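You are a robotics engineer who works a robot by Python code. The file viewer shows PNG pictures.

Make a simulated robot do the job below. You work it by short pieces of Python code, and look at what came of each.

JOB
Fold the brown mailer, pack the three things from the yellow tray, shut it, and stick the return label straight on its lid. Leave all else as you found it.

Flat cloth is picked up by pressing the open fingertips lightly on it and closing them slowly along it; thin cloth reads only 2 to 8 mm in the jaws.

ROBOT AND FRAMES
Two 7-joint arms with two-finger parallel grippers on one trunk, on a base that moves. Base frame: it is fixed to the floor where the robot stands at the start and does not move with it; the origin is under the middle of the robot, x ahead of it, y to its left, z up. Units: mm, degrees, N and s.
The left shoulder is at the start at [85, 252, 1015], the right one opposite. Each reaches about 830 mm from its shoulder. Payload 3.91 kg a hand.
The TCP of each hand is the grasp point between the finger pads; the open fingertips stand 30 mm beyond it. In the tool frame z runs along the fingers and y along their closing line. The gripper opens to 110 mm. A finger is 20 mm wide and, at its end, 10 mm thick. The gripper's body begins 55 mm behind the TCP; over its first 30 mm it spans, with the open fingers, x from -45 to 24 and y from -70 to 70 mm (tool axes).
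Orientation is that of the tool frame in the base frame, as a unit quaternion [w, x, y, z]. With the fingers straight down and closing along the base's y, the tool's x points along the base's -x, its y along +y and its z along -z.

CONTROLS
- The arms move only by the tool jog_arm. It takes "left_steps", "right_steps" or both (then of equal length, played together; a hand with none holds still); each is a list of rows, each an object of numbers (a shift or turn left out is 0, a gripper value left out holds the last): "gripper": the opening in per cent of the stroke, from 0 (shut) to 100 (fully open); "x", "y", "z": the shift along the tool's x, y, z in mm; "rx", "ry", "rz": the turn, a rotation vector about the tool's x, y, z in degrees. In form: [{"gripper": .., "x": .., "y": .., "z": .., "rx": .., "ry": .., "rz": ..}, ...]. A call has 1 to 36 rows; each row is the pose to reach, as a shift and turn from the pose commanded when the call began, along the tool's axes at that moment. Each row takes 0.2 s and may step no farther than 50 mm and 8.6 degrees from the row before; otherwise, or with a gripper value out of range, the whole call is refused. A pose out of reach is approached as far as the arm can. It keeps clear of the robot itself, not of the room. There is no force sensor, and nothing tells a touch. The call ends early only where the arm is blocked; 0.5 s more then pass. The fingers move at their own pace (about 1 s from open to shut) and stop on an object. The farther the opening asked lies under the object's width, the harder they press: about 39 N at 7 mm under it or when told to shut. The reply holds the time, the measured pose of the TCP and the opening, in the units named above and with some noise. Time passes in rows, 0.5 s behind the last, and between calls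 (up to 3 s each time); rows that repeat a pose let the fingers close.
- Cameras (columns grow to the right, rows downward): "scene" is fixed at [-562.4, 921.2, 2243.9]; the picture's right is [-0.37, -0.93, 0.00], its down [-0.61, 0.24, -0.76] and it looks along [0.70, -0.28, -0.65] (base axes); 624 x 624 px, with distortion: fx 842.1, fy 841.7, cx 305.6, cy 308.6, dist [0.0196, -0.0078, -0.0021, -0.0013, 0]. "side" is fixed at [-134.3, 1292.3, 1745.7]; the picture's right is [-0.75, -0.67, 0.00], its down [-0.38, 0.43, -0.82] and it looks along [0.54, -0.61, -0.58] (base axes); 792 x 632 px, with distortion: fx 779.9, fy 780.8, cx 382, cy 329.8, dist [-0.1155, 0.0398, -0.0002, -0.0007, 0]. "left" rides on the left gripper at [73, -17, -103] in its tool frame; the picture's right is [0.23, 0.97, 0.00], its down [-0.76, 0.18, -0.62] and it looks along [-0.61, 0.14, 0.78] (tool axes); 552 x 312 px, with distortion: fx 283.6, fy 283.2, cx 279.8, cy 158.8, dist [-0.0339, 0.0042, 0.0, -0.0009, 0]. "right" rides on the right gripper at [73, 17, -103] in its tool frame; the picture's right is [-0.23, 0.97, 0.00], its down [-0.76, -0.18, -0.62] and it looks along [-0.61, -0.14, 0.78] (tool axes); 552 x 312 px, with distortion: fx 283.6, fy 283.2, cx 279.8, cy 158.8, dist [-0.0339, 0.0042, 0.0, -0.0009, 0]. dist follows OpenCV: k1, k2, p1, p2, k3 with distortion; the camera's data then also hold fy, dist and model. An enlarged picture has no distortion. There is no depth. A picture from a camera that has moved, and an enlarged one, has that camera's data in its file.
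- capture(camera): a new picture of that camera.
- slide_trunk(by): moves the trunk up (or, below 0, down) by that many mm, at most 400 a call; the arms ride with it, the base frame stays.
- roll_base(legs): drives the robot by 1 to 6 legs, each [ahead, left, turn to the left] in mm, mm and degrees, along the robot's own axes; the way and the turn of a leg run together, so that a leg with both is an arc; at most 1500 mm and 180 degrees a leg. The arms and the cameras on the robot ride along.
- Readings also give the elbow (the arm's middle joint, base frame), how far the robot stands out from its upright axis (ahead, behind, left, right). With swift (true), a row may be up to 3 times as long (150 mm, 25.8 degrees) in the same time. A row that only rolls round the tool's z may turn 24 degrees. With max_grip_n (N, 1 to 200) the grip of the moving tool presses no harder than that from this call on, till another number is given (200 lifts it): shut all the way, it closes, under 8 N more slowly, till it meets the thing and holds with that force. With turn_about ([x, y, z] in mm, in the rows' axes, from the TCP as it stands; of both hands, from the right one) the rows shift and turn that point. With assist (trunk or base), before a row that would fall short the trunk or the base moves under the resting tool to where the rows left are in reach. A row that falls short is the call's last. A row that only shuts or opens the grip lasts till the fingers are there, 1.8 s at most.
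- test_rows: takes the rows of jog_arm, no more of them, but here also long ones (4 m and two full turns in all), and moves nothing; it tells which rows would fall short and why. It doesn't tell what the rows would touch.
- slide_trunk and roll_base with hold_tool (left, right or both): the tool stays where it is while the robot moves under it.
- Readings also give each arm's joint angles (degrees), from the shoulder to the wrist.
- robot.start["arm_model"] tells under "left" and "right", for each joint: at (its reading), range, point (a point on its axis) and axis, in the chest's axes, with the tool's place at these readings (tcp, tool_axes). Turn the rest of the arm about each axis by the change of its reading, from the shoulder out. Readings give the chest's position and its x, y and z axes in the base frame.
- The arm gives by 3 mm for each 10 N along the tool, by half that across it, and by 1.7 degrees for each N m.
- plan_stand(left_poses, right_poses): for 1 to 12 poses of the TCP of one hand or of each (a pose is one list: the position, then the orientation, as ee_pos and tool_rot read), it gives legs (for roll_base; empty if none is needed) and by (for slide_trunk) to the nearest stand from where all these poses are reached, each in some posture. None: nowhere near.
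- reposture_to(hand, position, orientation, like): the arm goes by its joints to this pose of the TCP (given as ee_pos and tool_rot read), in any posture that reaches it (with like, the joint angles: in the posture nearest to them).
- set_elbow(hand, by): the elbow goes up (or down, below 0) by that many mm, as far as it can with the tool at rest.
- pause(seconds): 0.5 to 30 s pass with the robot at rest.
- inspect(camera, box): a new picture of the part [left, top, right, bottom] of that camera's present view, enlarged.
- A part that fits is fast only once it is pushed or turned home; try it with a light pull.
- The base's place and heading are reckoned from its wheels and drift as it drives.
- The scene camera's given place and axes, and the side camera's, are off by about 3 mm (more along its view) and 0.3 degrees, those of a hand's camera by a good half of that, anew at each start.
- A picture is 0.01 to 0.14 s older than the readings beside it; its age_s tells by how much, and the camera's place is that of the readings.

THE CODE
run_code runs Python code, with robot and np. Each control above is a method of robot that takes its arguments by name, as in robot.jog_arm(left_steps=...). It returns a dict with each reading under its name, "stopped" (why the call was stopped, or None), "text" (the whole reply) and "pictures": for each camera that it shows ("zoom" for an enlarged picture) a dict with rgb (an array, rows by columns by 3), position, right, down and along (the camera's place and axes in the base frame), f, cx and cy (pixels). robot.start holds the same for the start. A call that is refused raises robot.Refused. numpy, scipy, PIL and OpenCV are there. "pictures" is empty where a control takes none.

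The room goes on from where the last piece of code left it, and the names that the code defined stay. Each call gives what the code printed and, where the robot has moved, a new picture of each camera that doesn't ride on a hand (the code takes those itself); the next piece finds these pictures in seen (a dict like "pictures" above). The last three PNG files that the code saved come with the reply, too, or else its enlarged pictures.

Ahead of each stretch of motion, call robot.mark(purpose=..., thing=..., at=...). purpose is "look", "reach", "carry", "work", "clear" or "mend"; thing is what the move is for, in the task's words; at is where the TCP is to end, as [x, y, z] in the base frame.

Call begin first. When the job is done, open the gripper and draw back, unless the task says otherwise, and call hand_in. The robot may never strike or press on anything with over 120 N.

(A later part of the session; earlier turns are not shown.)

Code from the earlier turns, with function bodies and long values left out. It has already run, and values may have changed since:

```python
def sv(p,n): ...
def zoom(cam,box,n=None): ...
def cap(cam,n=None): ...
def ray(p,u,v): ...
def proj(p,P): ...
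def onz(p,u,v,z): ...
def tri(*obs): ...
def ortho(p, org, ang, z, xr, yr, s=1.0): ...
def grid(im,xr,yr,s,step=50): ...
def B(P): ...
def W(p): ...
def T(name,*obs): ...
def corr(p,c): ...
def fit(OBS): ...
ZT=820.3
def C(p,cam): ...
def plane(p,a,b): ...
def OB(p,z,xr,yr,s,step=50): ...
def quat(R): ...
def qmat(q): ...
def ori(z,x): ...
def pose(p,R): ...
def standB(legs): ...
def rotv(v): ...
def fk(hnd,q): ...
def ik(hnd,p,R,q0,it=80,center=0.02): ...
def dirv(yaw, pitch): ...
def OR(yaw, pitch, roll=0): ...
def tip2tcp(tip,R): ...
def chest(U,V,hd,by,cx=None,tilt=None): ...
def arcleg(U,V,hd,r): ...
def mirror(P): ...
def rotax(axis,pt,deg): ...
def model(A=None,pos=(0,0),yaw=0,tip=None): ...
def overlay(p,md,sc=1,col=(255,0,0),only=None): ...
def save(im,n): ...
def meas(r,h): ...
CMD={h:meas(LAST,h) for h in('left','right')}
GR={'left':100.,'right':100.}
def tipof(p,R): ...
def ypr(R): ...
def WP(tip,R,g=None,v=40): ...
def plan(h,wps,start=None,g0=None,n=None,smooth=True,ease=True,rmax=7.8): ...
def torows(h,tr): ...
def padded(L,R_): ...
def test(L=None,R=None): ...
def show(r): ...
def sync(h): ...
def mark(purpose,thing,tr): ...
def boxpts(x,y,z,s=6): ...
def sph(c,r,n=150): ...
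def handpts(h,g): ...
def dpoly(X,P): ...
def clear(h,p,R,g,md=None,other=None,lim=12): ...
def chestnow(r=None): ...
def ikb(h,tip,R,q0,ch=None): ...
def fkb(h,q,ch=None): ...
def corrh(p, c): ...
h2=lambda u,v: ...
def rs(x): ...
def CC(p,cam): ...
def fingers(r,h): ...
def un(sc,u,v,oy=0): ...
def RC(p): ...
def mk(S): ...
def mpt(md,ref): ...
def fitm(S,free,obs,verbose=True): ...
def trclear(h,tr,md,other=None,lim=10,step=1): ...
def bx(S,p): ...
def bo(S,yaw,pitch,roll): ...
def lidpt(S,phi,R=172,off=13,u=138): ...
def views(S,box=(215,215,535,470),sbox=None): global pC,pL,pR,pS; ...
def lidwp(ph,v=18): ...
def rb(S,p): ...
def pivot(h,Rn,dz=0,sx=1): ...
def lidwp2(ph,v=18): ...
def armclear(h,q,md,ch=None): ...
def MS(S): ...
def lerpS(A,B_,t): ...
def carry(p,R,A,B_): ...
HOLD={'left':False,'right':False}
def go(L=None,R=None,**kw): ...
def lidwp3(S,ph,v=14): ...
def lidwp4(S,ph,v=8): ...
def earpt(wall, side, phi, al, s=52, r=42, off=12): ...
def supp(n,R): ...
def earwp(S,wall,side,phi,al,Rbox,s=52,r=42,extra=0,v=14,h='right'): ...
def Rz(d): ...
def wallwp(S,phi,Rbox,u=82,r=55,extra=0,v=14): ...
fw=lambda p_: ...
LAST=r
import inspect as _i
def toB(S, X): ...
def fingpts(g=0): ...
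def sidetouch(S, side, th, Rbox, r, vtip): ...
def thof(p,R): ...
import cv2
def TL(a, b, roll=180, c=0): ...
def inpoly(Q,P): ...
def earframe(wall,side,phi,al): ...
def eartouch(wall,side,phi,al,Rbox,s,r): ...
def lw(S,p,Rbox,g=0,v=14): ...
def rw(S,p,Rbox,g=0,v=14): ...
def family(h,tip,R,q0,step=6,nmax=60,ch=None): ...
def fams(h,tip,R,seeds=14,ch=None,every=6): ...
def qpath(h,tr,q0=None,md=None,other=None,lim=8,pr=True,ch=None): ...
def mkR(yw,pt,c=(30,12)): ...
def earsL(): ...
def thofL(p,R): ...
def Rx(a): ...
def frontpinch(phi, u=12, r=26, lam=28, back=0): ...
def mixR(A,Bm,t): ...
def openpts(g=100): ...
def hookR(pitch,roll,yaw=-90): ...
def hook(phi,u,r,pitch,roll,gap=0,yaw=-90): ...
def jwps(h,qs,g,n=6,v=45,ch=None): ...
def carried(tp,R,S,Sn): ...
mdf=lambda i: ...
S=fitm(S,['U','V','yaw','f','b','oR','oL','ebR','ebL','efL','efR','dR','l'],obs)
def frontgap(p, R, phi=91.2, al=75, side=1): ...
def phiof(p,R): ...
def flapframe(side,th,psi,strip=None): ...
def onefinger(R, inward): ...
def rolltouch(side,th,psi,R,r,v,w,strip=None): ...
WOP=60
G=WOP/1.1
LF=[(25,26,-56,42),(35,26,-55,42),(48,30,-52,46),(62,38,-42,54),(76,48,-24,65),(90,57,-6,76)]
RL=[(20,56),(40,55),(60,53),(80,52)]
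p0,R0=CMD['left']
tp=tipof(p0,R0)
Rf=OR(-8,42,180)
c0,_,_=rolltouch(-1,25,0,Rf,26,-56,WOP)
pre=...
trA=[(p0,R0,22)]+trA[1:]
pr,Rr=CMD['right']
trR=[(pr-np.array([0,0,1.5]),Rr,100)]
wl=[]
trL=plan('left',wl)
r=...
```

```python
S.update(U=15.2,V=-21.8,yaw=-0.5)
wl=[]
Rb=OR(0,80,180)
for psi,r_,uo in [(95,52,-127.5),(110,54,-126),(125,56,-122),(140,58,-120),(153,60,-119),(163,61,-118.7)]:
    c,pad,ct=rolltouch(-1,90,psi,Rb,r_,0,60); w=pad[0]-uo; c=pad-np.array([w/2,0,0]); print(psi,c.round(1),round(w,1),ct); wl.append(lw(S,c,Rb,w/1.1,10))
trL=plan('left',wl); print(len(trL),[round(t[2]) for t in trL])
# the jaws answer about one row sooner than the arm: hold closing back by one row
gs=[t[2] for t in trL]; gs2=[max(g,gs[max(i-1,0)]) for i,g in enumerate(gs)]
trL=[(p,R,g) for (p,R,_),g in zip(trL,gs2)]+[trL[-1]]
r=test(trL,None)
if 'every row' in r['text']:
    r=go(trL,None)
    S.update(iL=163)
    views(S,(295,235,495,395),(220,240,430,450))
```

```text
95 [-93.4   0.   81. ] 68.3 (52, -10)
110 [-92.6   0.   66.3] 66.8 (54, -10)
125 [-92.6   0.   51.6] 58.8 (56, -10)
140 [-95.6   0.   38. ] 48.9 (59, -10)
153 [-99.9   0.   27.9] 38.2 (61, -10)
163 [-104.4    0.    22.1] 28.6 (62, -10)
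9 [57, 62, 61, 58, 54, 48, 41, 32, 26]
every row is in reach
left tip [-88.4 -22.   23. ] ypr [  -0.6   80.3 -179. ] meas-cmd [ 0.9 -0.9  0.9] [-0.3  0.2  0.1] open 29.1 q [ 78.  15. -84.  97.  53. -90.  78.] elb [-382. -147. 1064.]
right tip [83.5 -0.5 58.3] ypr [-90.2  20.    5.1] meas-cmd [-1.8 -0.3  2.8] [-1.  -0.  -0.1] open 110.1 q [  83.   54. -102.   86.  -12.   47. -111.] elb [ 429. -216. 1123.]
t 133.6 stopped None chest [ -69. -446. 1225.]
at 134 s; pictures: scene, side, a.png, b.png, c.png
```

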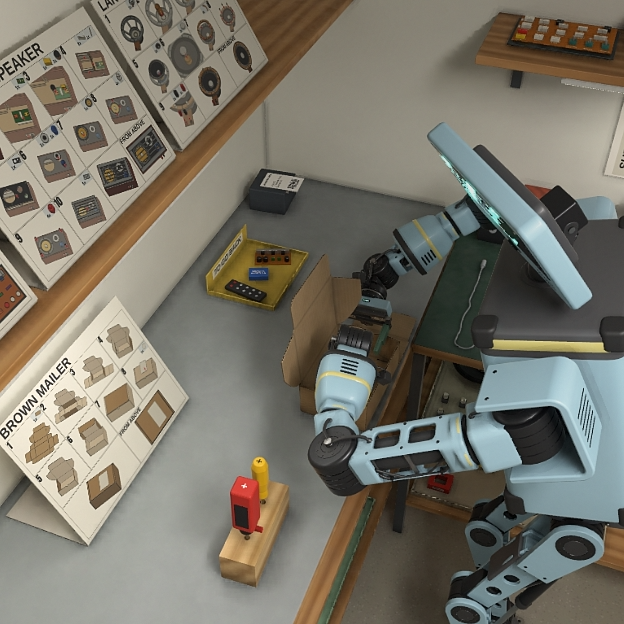

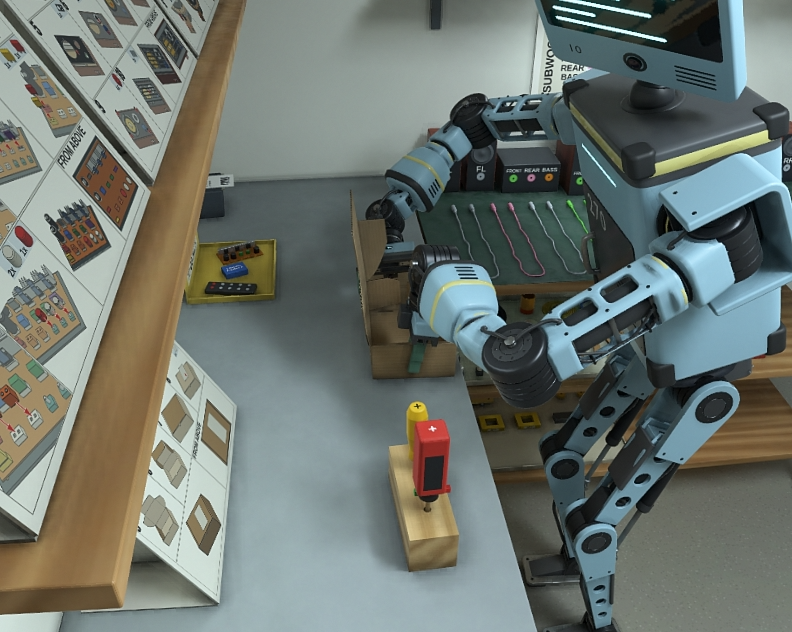

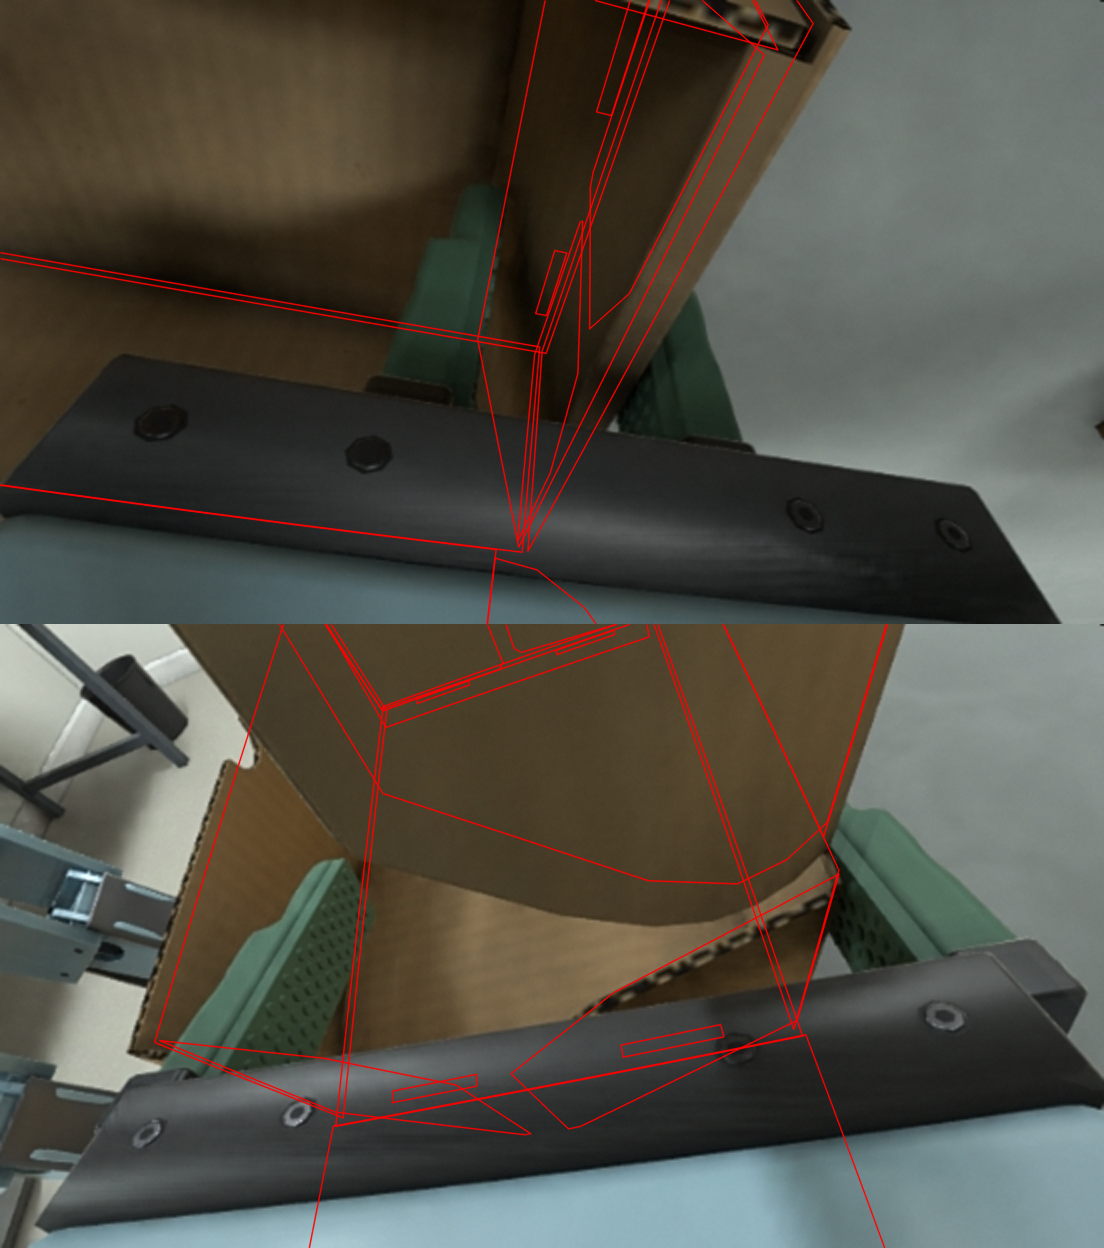

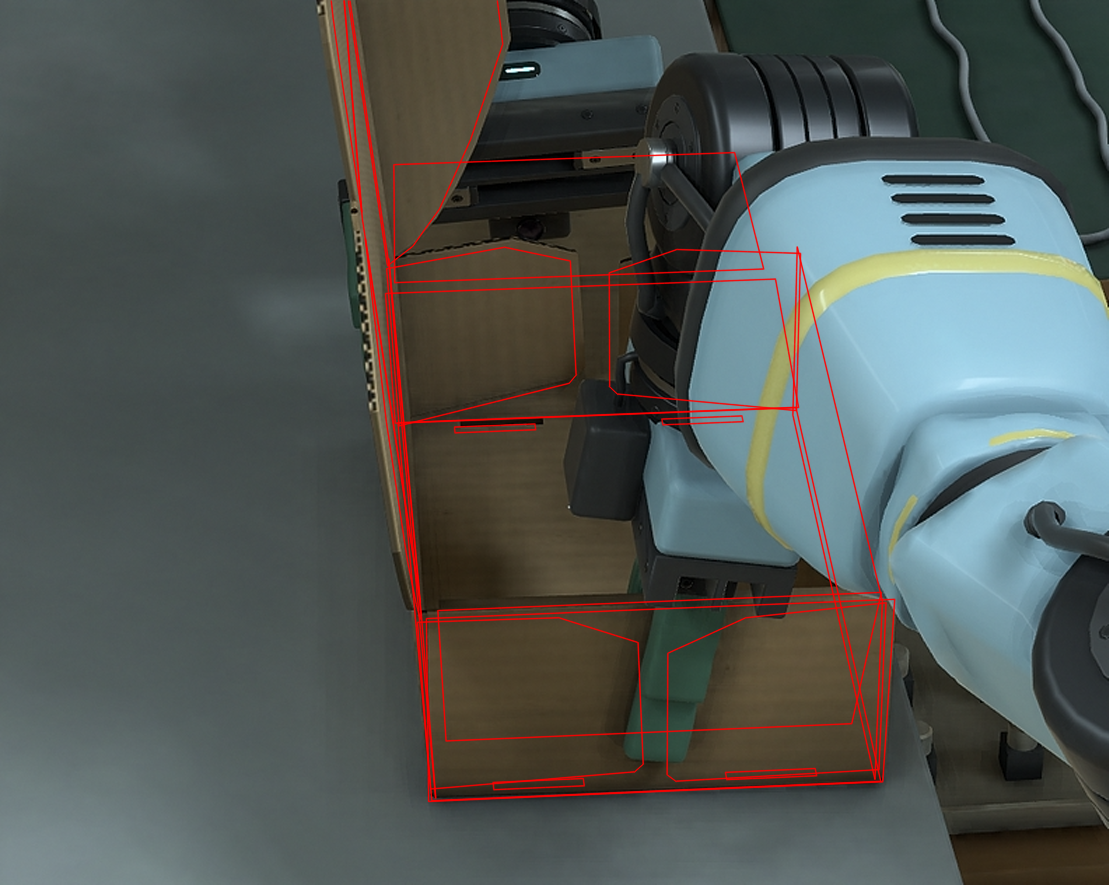

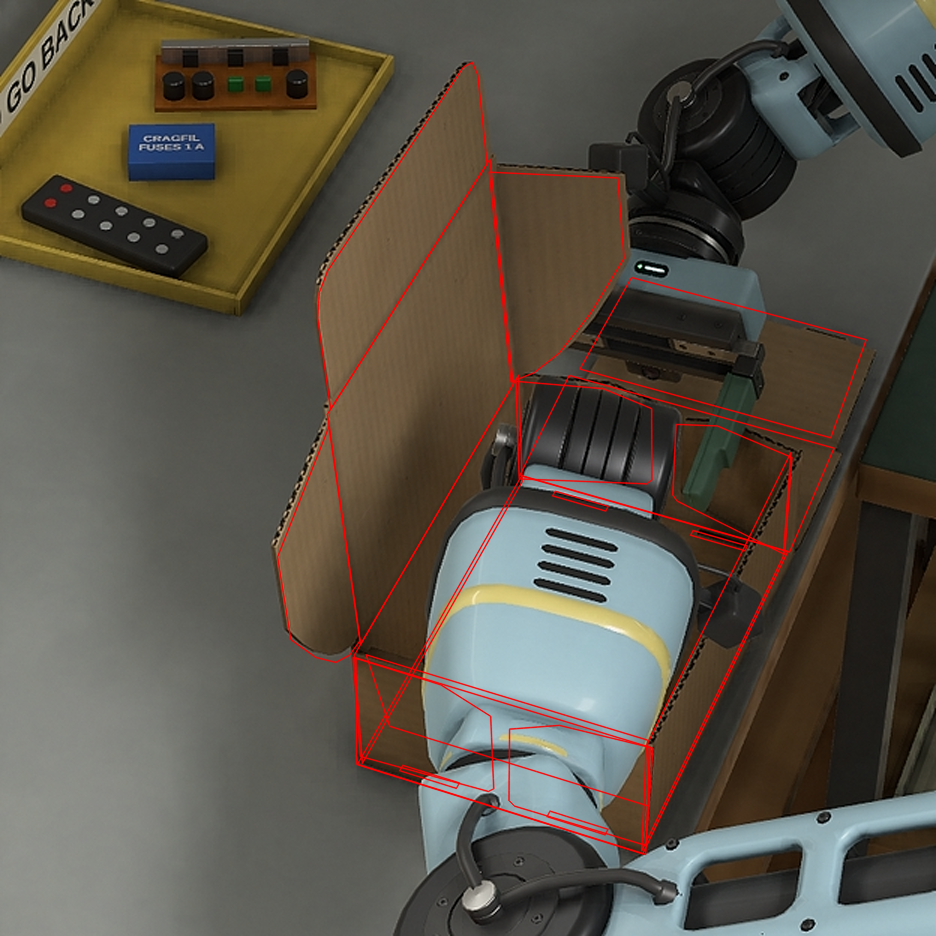

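```python
def P_(u,h,g): 
    p,R,gg,v=lw(S,(u,0,h),Rb,g); return (p,R,g)
trL=[P_(-107.5,22,26),P_(-110.3,22,20),P_(-112.3,22,14.5),P_(-112.5,22,7),P_(-112.5,22,0),P_(-112.5,20,0),P_(-112.5,17.5,0),P_(-112.5,16,0)]
r=go(trL,None); HOLD['left']=True
print(r['text'])
S.update(iL=180)
views(S,(335,295,475,395),None)
```

```text
left tip [-96.7 -21.7  25.4] ypr [  -0.4   79.7 -179. ] meas-cmd [ 0.7 -1.   9.4] [ 0.3  0.2 -0.1] open 8.8 q [ 78.  16. -84.  98.  53. -90.  78.] elb [-392. -144. 1061.]
right tip [84.  -0.1 58. ] ypr [-90.4  20.    4.9] meas-cmd [-1.3  0.2  2.5] [-0.8 -0.   0.2] open 110.2 q [  82.   54. -102.   86.  -12.   47. -111.] elb [ 429. -214. 1121.]
t 136.0 stopped None chest [ -69. -448. 1224.]
time_s: 136.0
left_ee_pos: [587.3, 389.2, 875.2]
left_tool_rot: [0.082, -0.384, 0.919, 0.036]
left_opening: 8.8
left_joint angles: [77.9, 16.1, -83.5, 98.2, 52.6, -89.9, 77.7]
left_elbow: [293.8, 510.6, 1061.0]
right_ee_pos: [756.4, 263.6, 888.6]
right_tool_rot: [-0.541, 0.336, 0.747, 0.19]
right_opening: 110.2
right_joint angles: [82.5, 53.8, -102.4, 85.5, -11.9, 47.4, -111.0]
right_elbow: [835.2, -110.5, 1121.1]
left joints allow a turn about the tool's z of: [260.0, -140.0]
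right joints allow a turn about the tool's z of: [310.0, -80.0]
trunk travel left (down, up): [-473.0, 41.0]
robot x, y, heading: [308.1, 53.5, 47.6]
stands out: [528.0, 280.0, 375.0, 574.0]
chest position: [315.0, 67.0, 1223.5]
chest axes: [[0.6484, 0.7063, -0.2839], [-0.7367, 0.6762, -0.0003], [0.1918, 0.2093, 0.9589]]
at 136 s; pictures: scene, side, a.png, b.png
```

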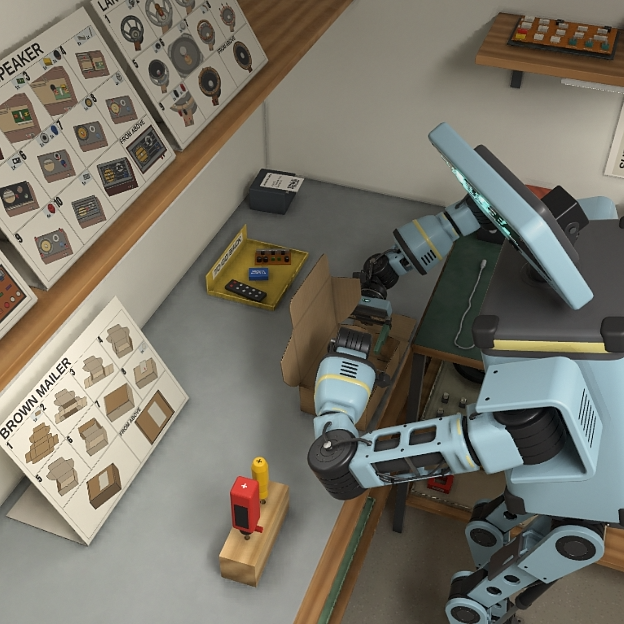

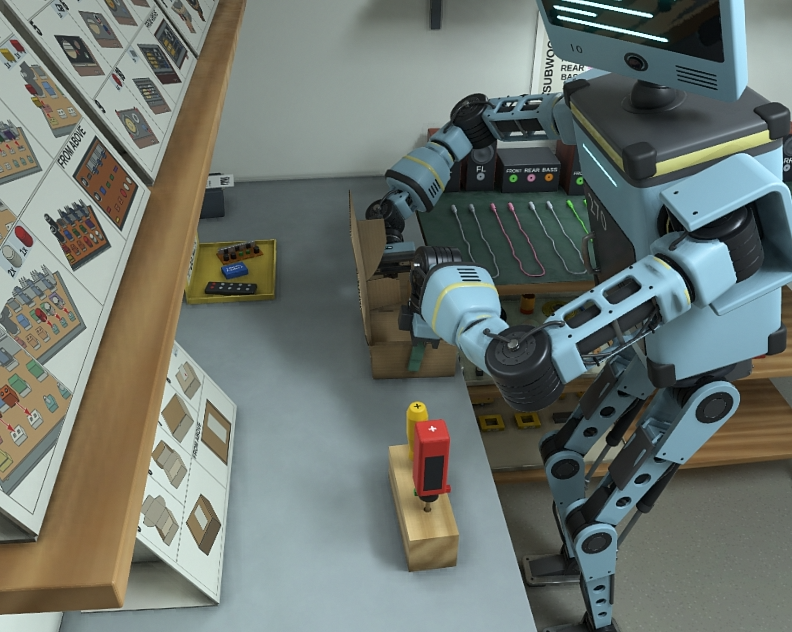

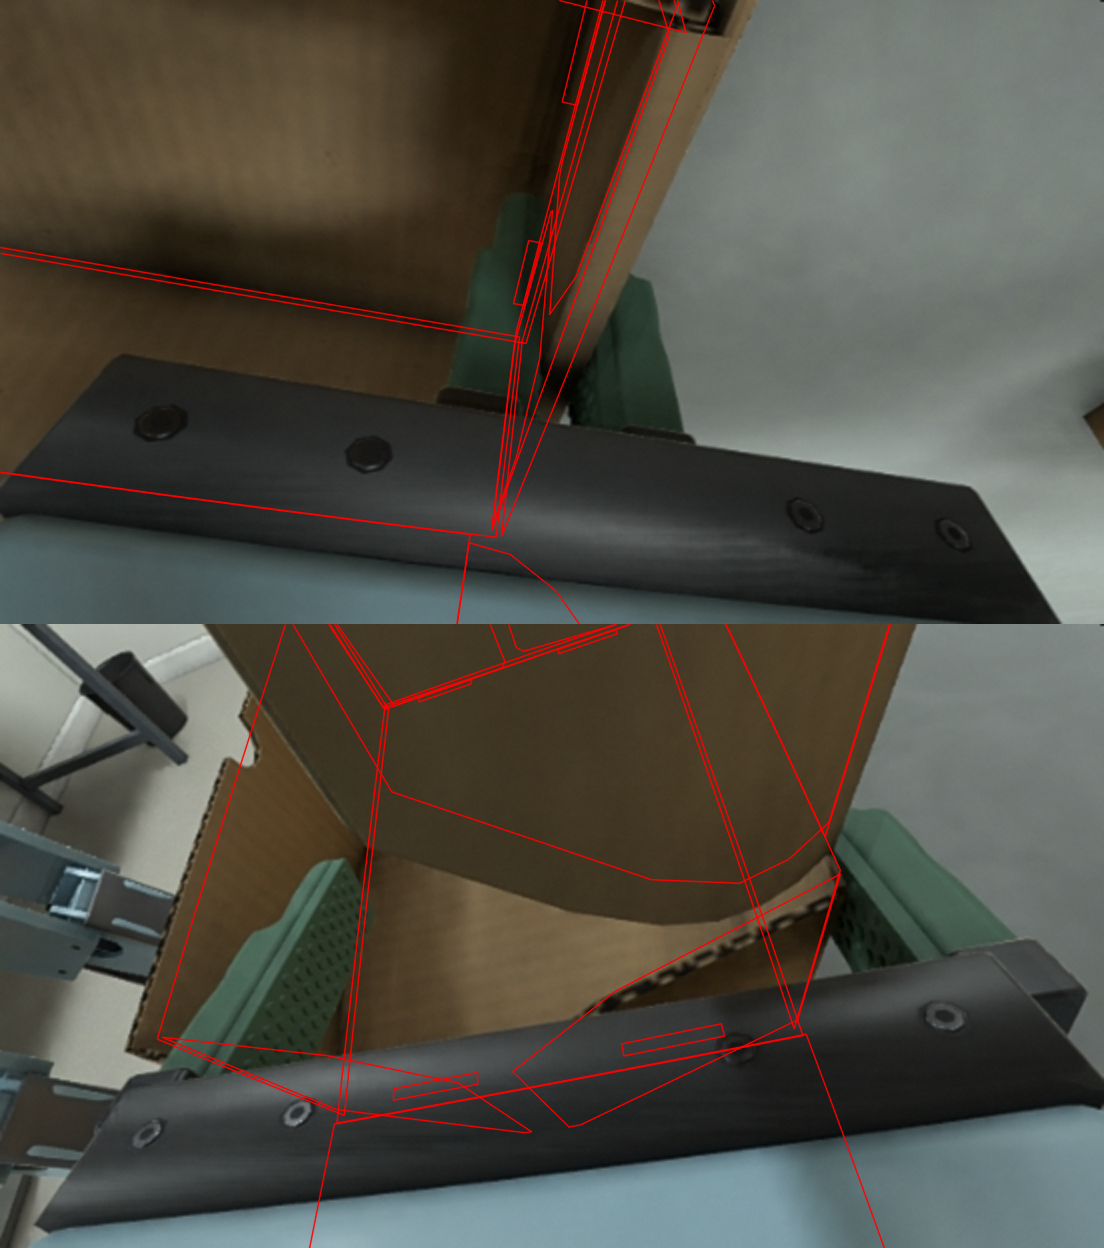

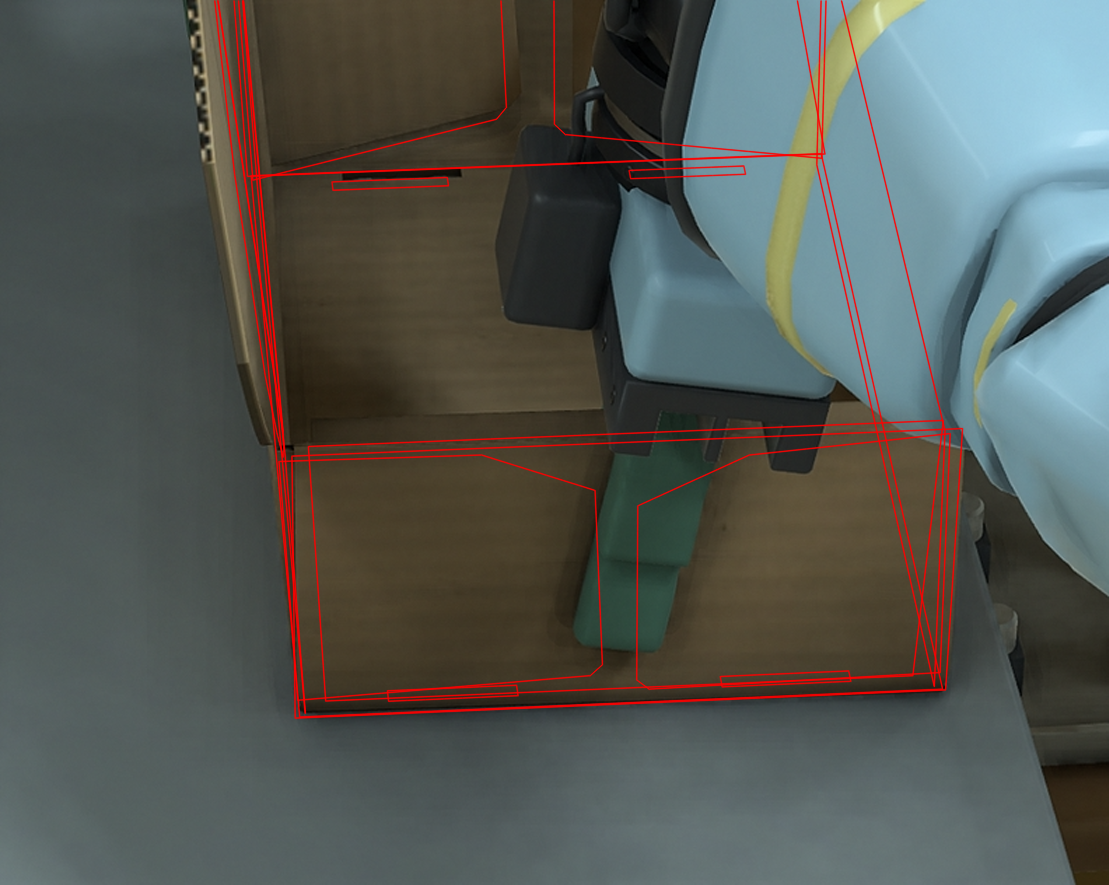

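```python
z1=zoom('left',[250,0,410,90]); z2=CC(zoom('scene',[288,378,318,408]),'scene'); z3=CC(zoom('scene',[352,400,382,430]),'scene')
from PIL import Image
def br(im,g=.6): return (255*(im/255.)**g).astype(np.uint8)
save(br(cv2.resize(z1['rgb'],None,fx=2,fy=2,interpolation=cv2.INTER_CUBIC)),'a.png')
save(np.hstack([br(z2['rgb']),br(z3['rgb'])]),'b.png')
z4=CC(zoom('side',[360,335,400,367]),'side'); save(br(z4['rgb']),'c.png')
print(LAST.keys())
```

```text
dict_keys(['stopped', 'text', 'time_s', 'left_ee_pos', 'left_tool_rot', 'left_opening', 'left_joint angles', 'left_elbow', 'right_ee_pos', 'right_tool_rot', 'right_opening', 'right_joint angles', 'right_elbow', "left joints allow a turn about the tool's z of", "right joints allow a turn about the tool's z of", 'trunk travel left (down, up)', 'robot x, y, heading', 'stands out', 'chest position', 'chest axes', 'pictures'])
at 136 s; pictures: a.png, b.png, c.png
```

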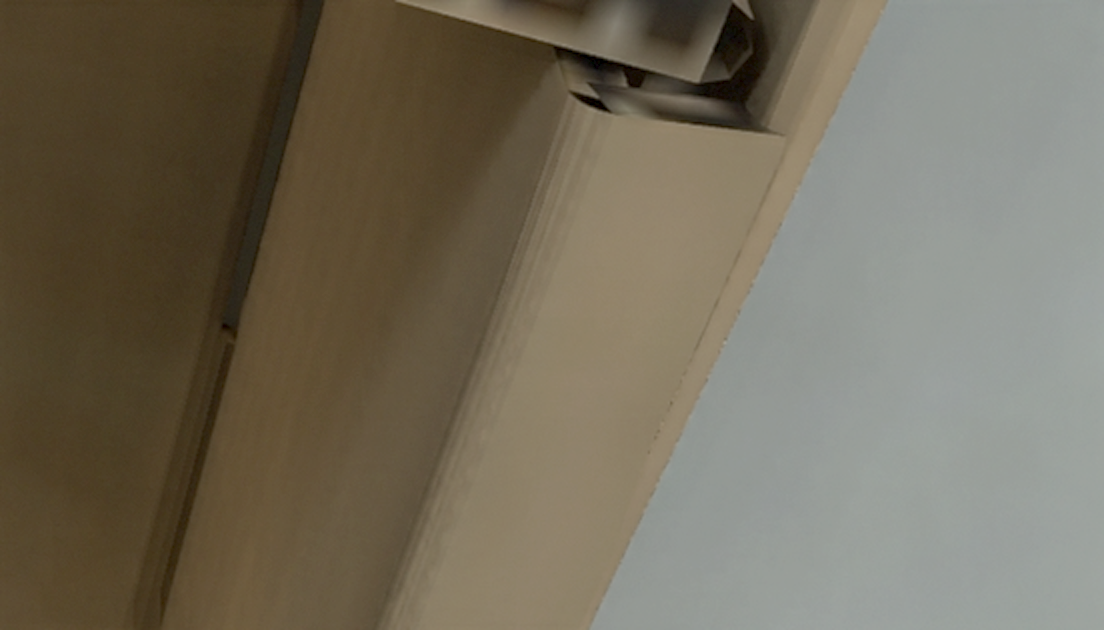

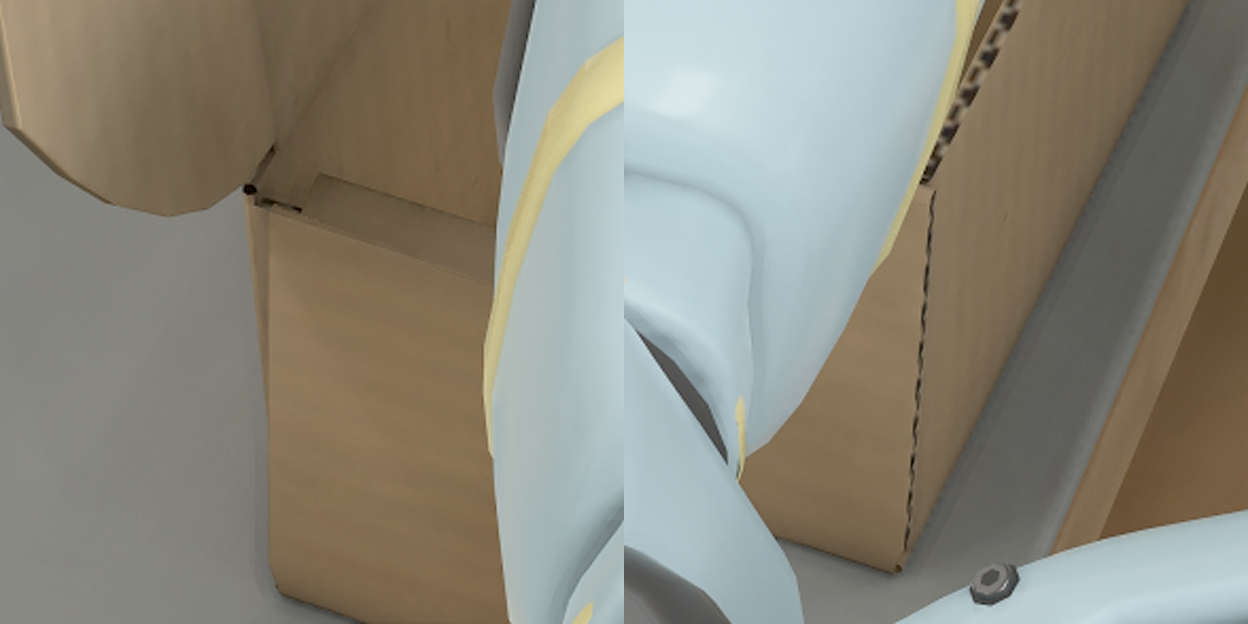

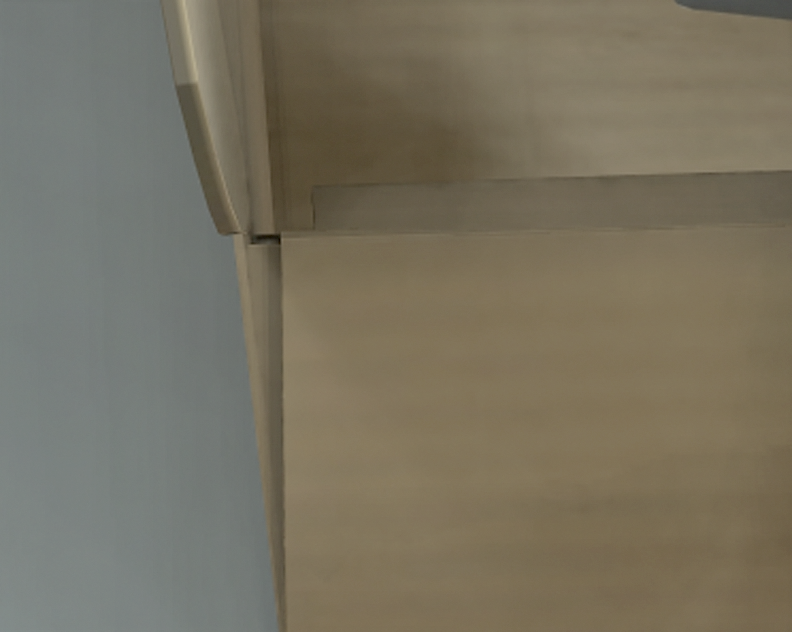

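```python
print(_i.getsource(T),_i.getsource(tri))
for n,a,b in [('inner',(322,175),(314,186)),('outer',(300,212),(314,232)),('walltop',(270,210),(282,237))]:
    P=tri([(z2,*a),(z4,*b)]) if True else None
    P=P[0] if isinstance(P,tuple) else P
    print(n,toB(S,B(P)-[0,0,ZT]).round(1))
```

```text
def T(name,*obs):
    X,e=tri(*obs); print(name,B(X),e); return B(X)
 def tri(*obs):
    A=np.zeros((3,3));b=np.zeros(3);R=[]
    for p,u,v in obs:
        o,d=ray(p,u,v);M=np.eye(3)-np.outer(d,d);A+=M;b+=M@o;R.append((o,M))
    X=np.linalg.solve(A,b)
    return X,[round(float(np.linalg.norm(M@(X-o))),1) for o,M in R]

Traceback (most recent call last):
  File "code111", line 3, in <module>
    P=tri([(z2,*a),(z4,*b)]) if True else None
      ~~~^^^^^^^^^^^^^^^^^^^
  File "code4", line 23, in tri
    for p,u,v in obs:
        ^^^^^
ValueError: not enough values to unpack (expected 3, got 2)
at 136 s; pictures: none, as the robot has not moved
```

```python
for n,a,b in [('inner',(322,175),(314,186)),('outer',(300,212),(314,232)),('walltop',(270,210),(282,237))]:
    X,e=tri((z2,*a),(z4,*b)); print(n,toB(S,B(X)-[0,0,ZT]).round(1),e)
zl=CC(z1,'left') 
for n,uv in [('strip inner',(590,105)),('strip outer',(783,135)),('wall outer top',(826,120)),('slot inner edge',(262,150)),('wall bottom',(283,150)),('slot end',(222,326))]:
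    u,v=un(2,*uv); print(n,[toB(S,B(onz(zl,u,v,ZT+h))-[0,0,ZT]).round(1)[0].tolist() for h in ((80,84) if 'str' in n or 'top' in n else (3,7))])
```

```text
inner [[-104.6   72.8   82. ]] [0.1, 0.1]
outer [[-111.    73.4   79.8]] [0.3, 0.3]
walltop [[-112.4   77.4   80.2]] [0.2, 0.2]
strip inner [[-110.9, -75.1, 80.0], [-110.0, -76.4, 84.0]]
strip outer [[-117.1, -75.6, 80.0], [-115.8, -77.0, 84.0]]
wall outer top [[-118.2, -76.4, 80.0], [-116.8, -77.6, 84.0]]
slot inner edge [[-107.6, -40.5, 3.0], [-107.3, -42.1, 7.0]]
wall bottom [[-109.0, -40.9, 3.0], [-108.7, -42.5, 7.0]]
slot end [[-107.8, -27.3, 3.0], [-107.4, -29.2, 7.0]]
at 136 s; pictures: none, as the robot has not moved
```

```python
trL=[P_(-112.3,16,9.2)]*2+[P_(-112.3,14,9.2)]
r=go(trL,None); print(r['text'].split('\n')[:2])
def rimview():
    global z1,z4,zl
    z1=zoom('left',[250,0,410,90]); zl=CC(z1,'left'); save(br(cv2.resize(z1['rgb'],None,fx=2,fy=2,interpolation=cv2.INTER_CUBIC)),'a.png')
    z4=CC(zoom('side',[360,335,400,367]),'side'); save(br(z4['rgb']),'c.png')
rimview()
```

```text
left tip [-97.2 -20.   17.2] ypr [   0.3   80.  -179.7] meas-cmd [-0.1  0.8  3.2] [-0.   0.1 -0.1] open 10.8 q [ 77.  16. -84.  97.  52. -89.  78.] elb [-394. -148. 1059.]
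right tip [84.1  0.  57.8] ypr [-90.5  20.    5. ] meas-cmd [-1.2  0.4  2.3] [-0.9 -0.   0.3] open 110.2 q [  83.   54. -102.   86.  -12.   47. -111.] elb [ 429. -214. 1121.]
t 137.1 stopped None chest [ -68. -447. 1224.]
['time_s: 137.1', 'left_ee_pos: [588.1, 390.9, 867.0]']
at 137 s; pictures: scene, side, a.png, c.png
```

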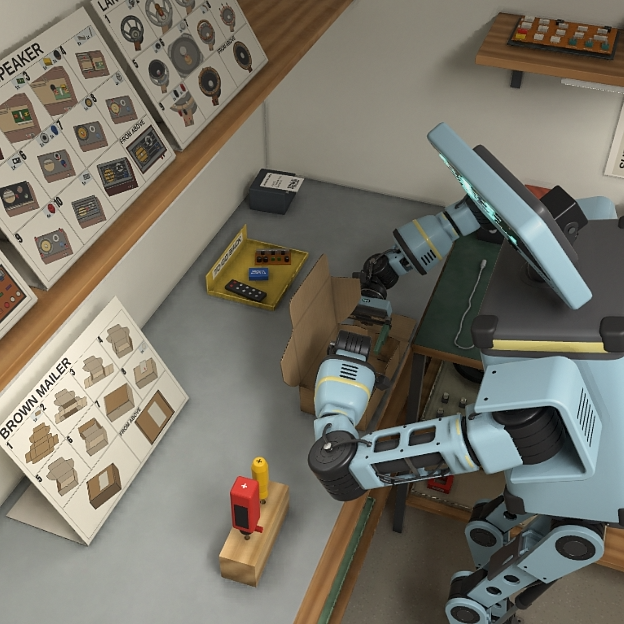

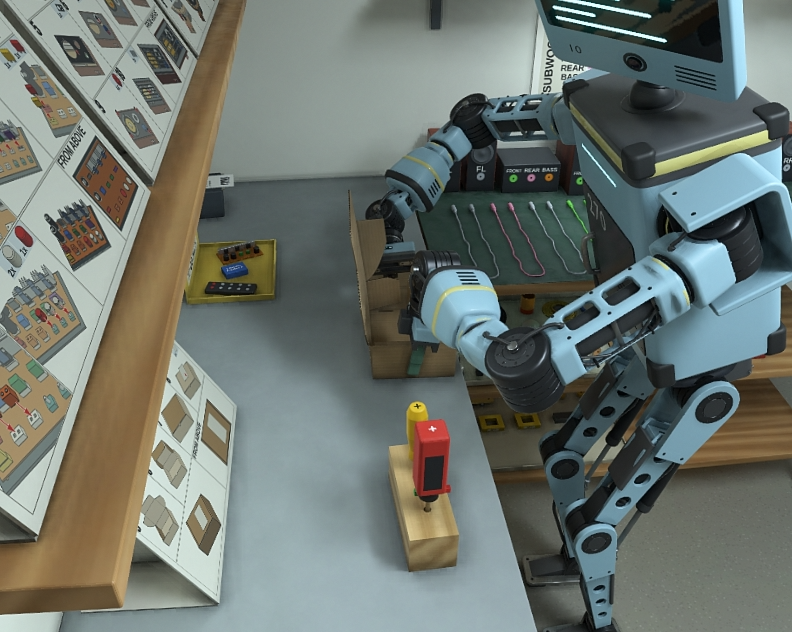

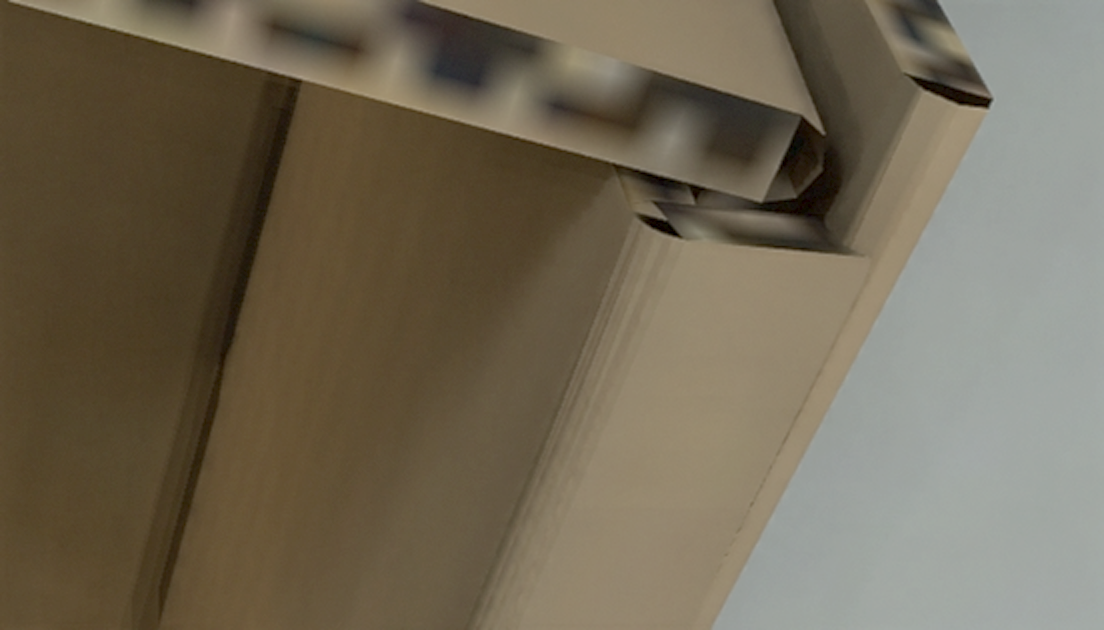

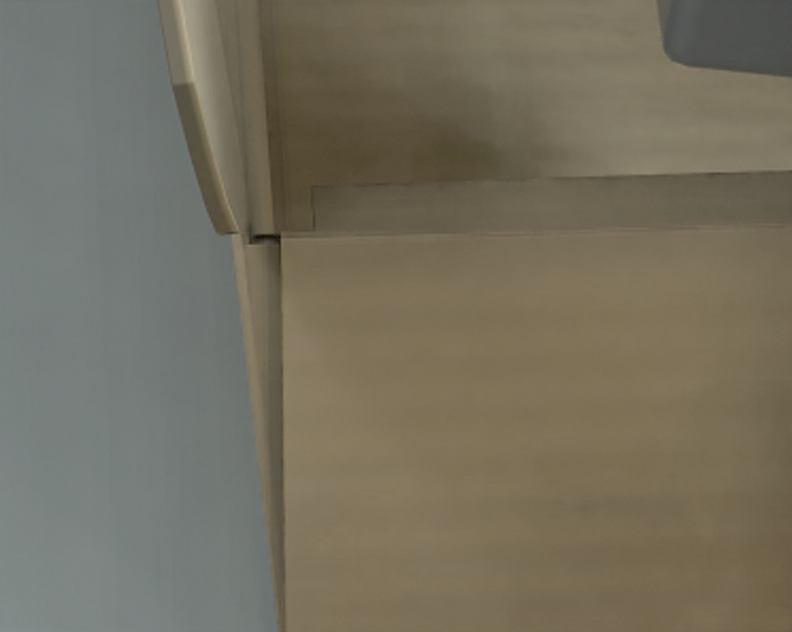

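```python
def palmpose(pt,hp,v=8,u=-112.3,g=9.2):
    Rq=OR(0,pt,180); h=hp-85*np.sin(np.radians(pt))+24*np.cos(np.radians(pt)); p,R,_,_=lw(S,(u,v,h),Rq,g); return (p,R,g)
trL=[palmpose(76,92,3),palmpose(71,88,6),palmpose(66,84,8),palmpose(65,80,8),palmpose(65,76,8),palmpose(65,73,8)]
for t_ in trL: print(tipof(*t_[:2]).round(1))
r=test(trL,None)
if 'every row' in r['text']:
    mark('work','left rim of the brown mailer (press the tabs home)',trL)
    r=go(trL,None); print(r['text'].split('\n')[:2]); rimview(); pL=cap('left'); save(overlay(pL,mk(S),2),'b.png')
```

```text
[-97.1 -17.8  15.3]
[-97.  -14.8  15.4]
[-97.  -12.8  16.1]
[-97.  -12.8  13.1]
[-97.  -12.8   9.1]
[-97.  -12.8   6.1]
every row is in reach
left tip [-95.3 -13.8  13.9] ypr [  1.2  65.1 179.3] meas-cmd [ 1.6 -1.   7.8] [-0.1 -0.3 -0. ] open 10.9 q [ 76.  18. -90. 105.  35. -87.  86.] elb [-403. -158. 1054.]
right tip [84.3 -0.  57.8] ypr [-90.3  20.1   4.9] meas-cmd [-1.1  0.2  2.3] [-0.8 -0.1  0.1] open 110.2 q [  82.   54. -102.   86.  -12.   47. -111.] elb [ 427. -217. 1119.]
t 138.6 stopped None chest [ -70. -447. 1224.]
['time_s: 138.6', 'left_ee_pos: [588.5, 388.8, 861.4]']
at 139 s; pictures: scene, side, a.png, c.png, b.png
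```

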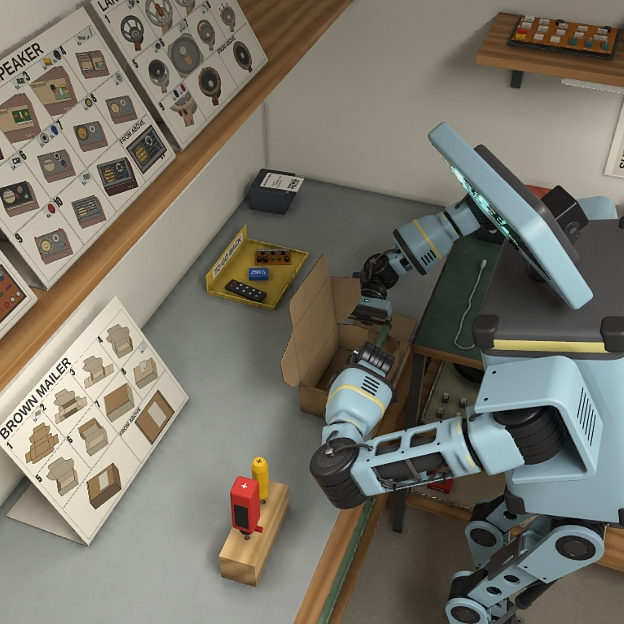

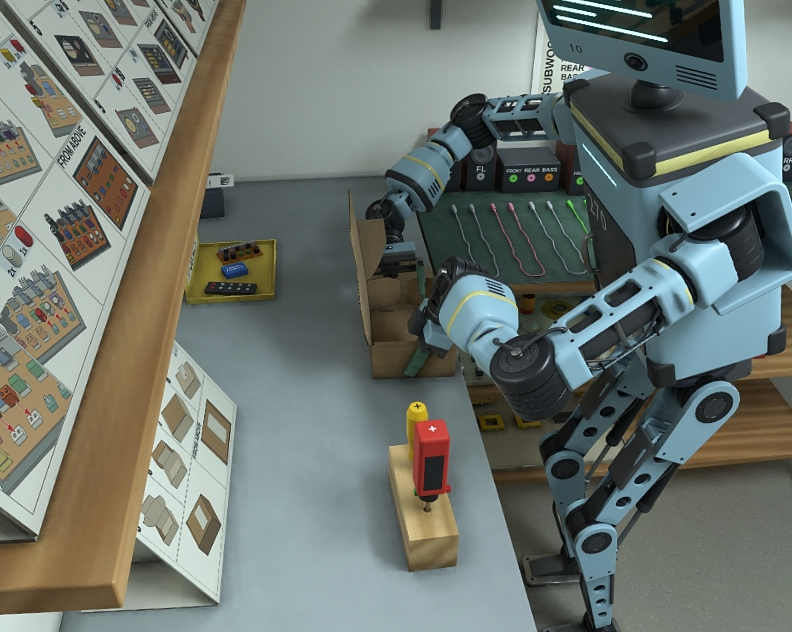

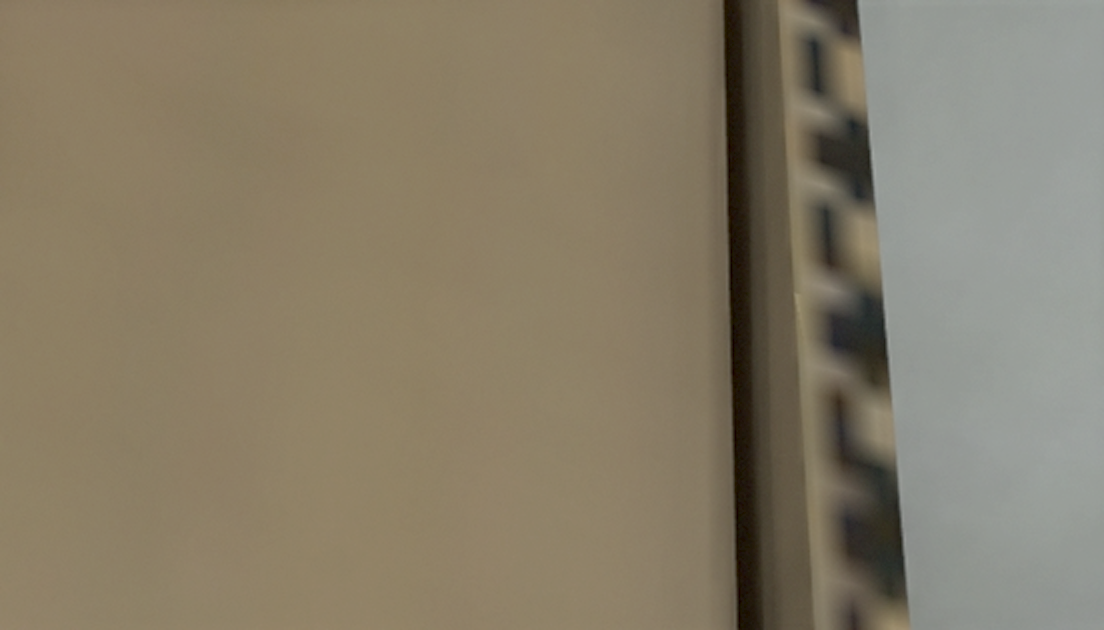

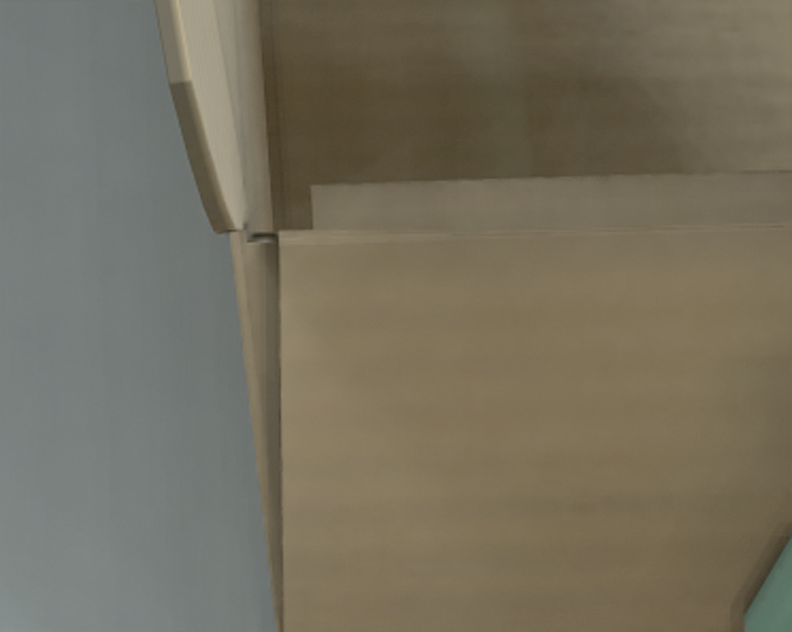

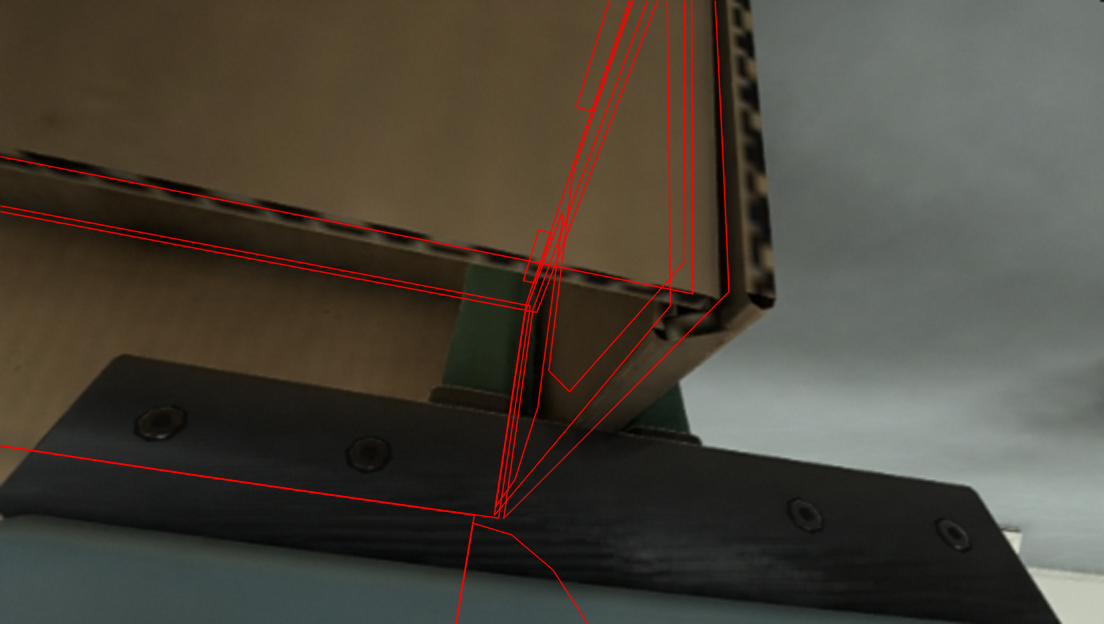

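```python
def rimend(box=(300,125,400,181)):
    global z1,zl
    z1=zoom('left',list(box)); zl=CC(z1,'left'); save(br(cv2.resize(z1['rgb'],None,fx=2,fy=2,interpolation=cv2.INTER_CUBIC)),'a.png')
rimend()
zz=CC(zoom('scene',[284,374,324,414]),'scene'); save(br(zz['rgb']),'b.png')
```

```text
at 139 s; pictures: a.png, b.png
```

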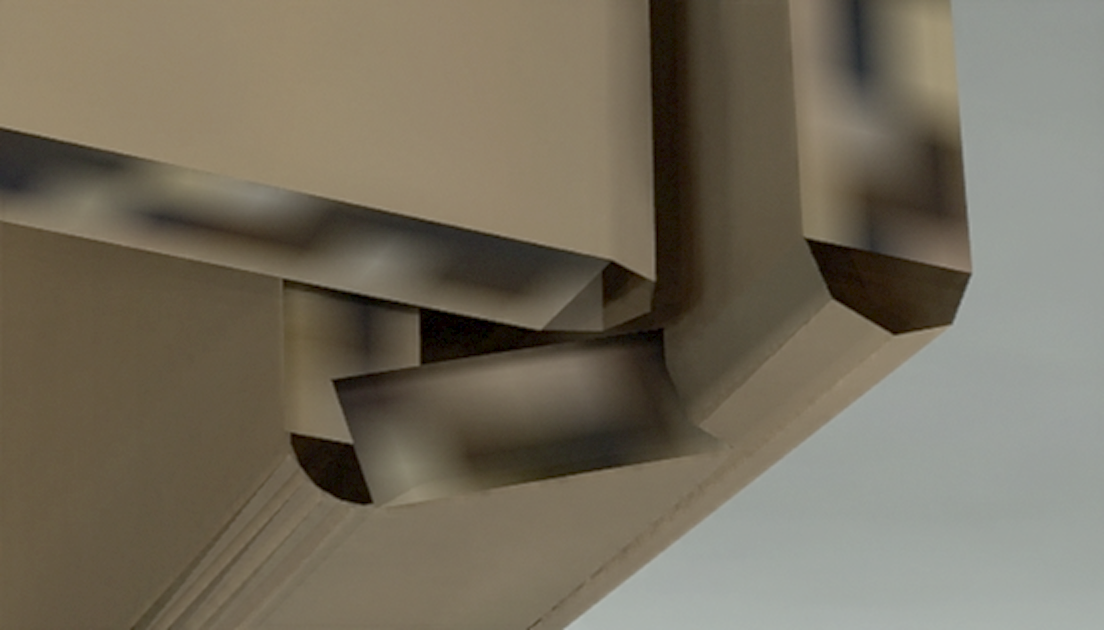

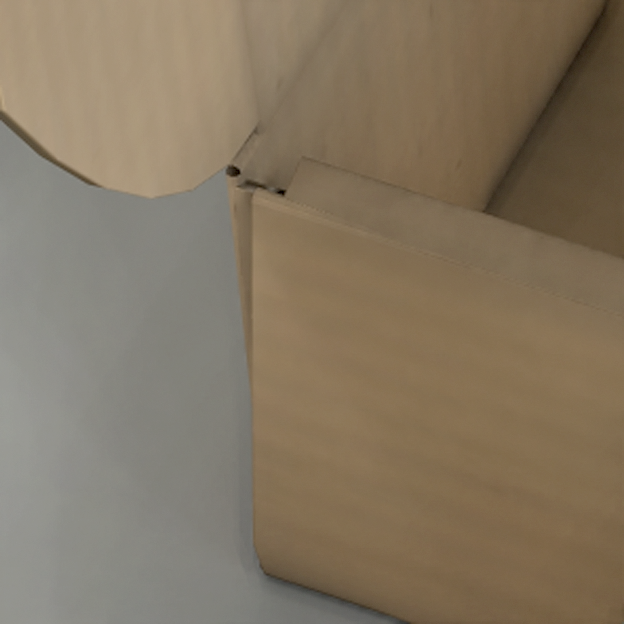

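```python
trL=[palmpose(65,73,8,u=-112.0,g=0)]*2+[palmpose(65,70.5,8,u=-112,g=0),palmpose(65,68,8,u=-112,g=0)]
r=robot.jog_arm(left_steps=torows('left',trL),right_steps=torows('right',[(*CMD['right'],100)]*len(trL)),max_grip_n=20); LAST=r
print(r['stopped']); CMD['left']=trL[-1][:2]; GR['left']=0; show(r); print([l for l in r['text'].split('\n') if l.split(':')[0] not in r])
rimend()
```

```text
None
left tip [-95.6 -14.1  13.5] ypr [  0.9  65.3 179.9] meas-cmd [ 1.  -1.1 12.4] [-0.3 -0.1 -0.3] open 8.8 q [ 76.  18. -90. 104.  35. -87.  86.] elb [-400. -153. 1054.]
right tip [84.2 -0.2 57.8] ypr [-90.4  20.    4.9] meas-cmd [-1.1  0.1  2.3] [-0.9 -0.   0.1] open 110.2 q [  82.   54. -102.   86.  -12.   47. -111.] elb [ 427. -217. 1119.]
t 139.8 stopped None chest [ -69. -448. 1224.]
[]
at 140 s; pictures: scene, side, a.png
```

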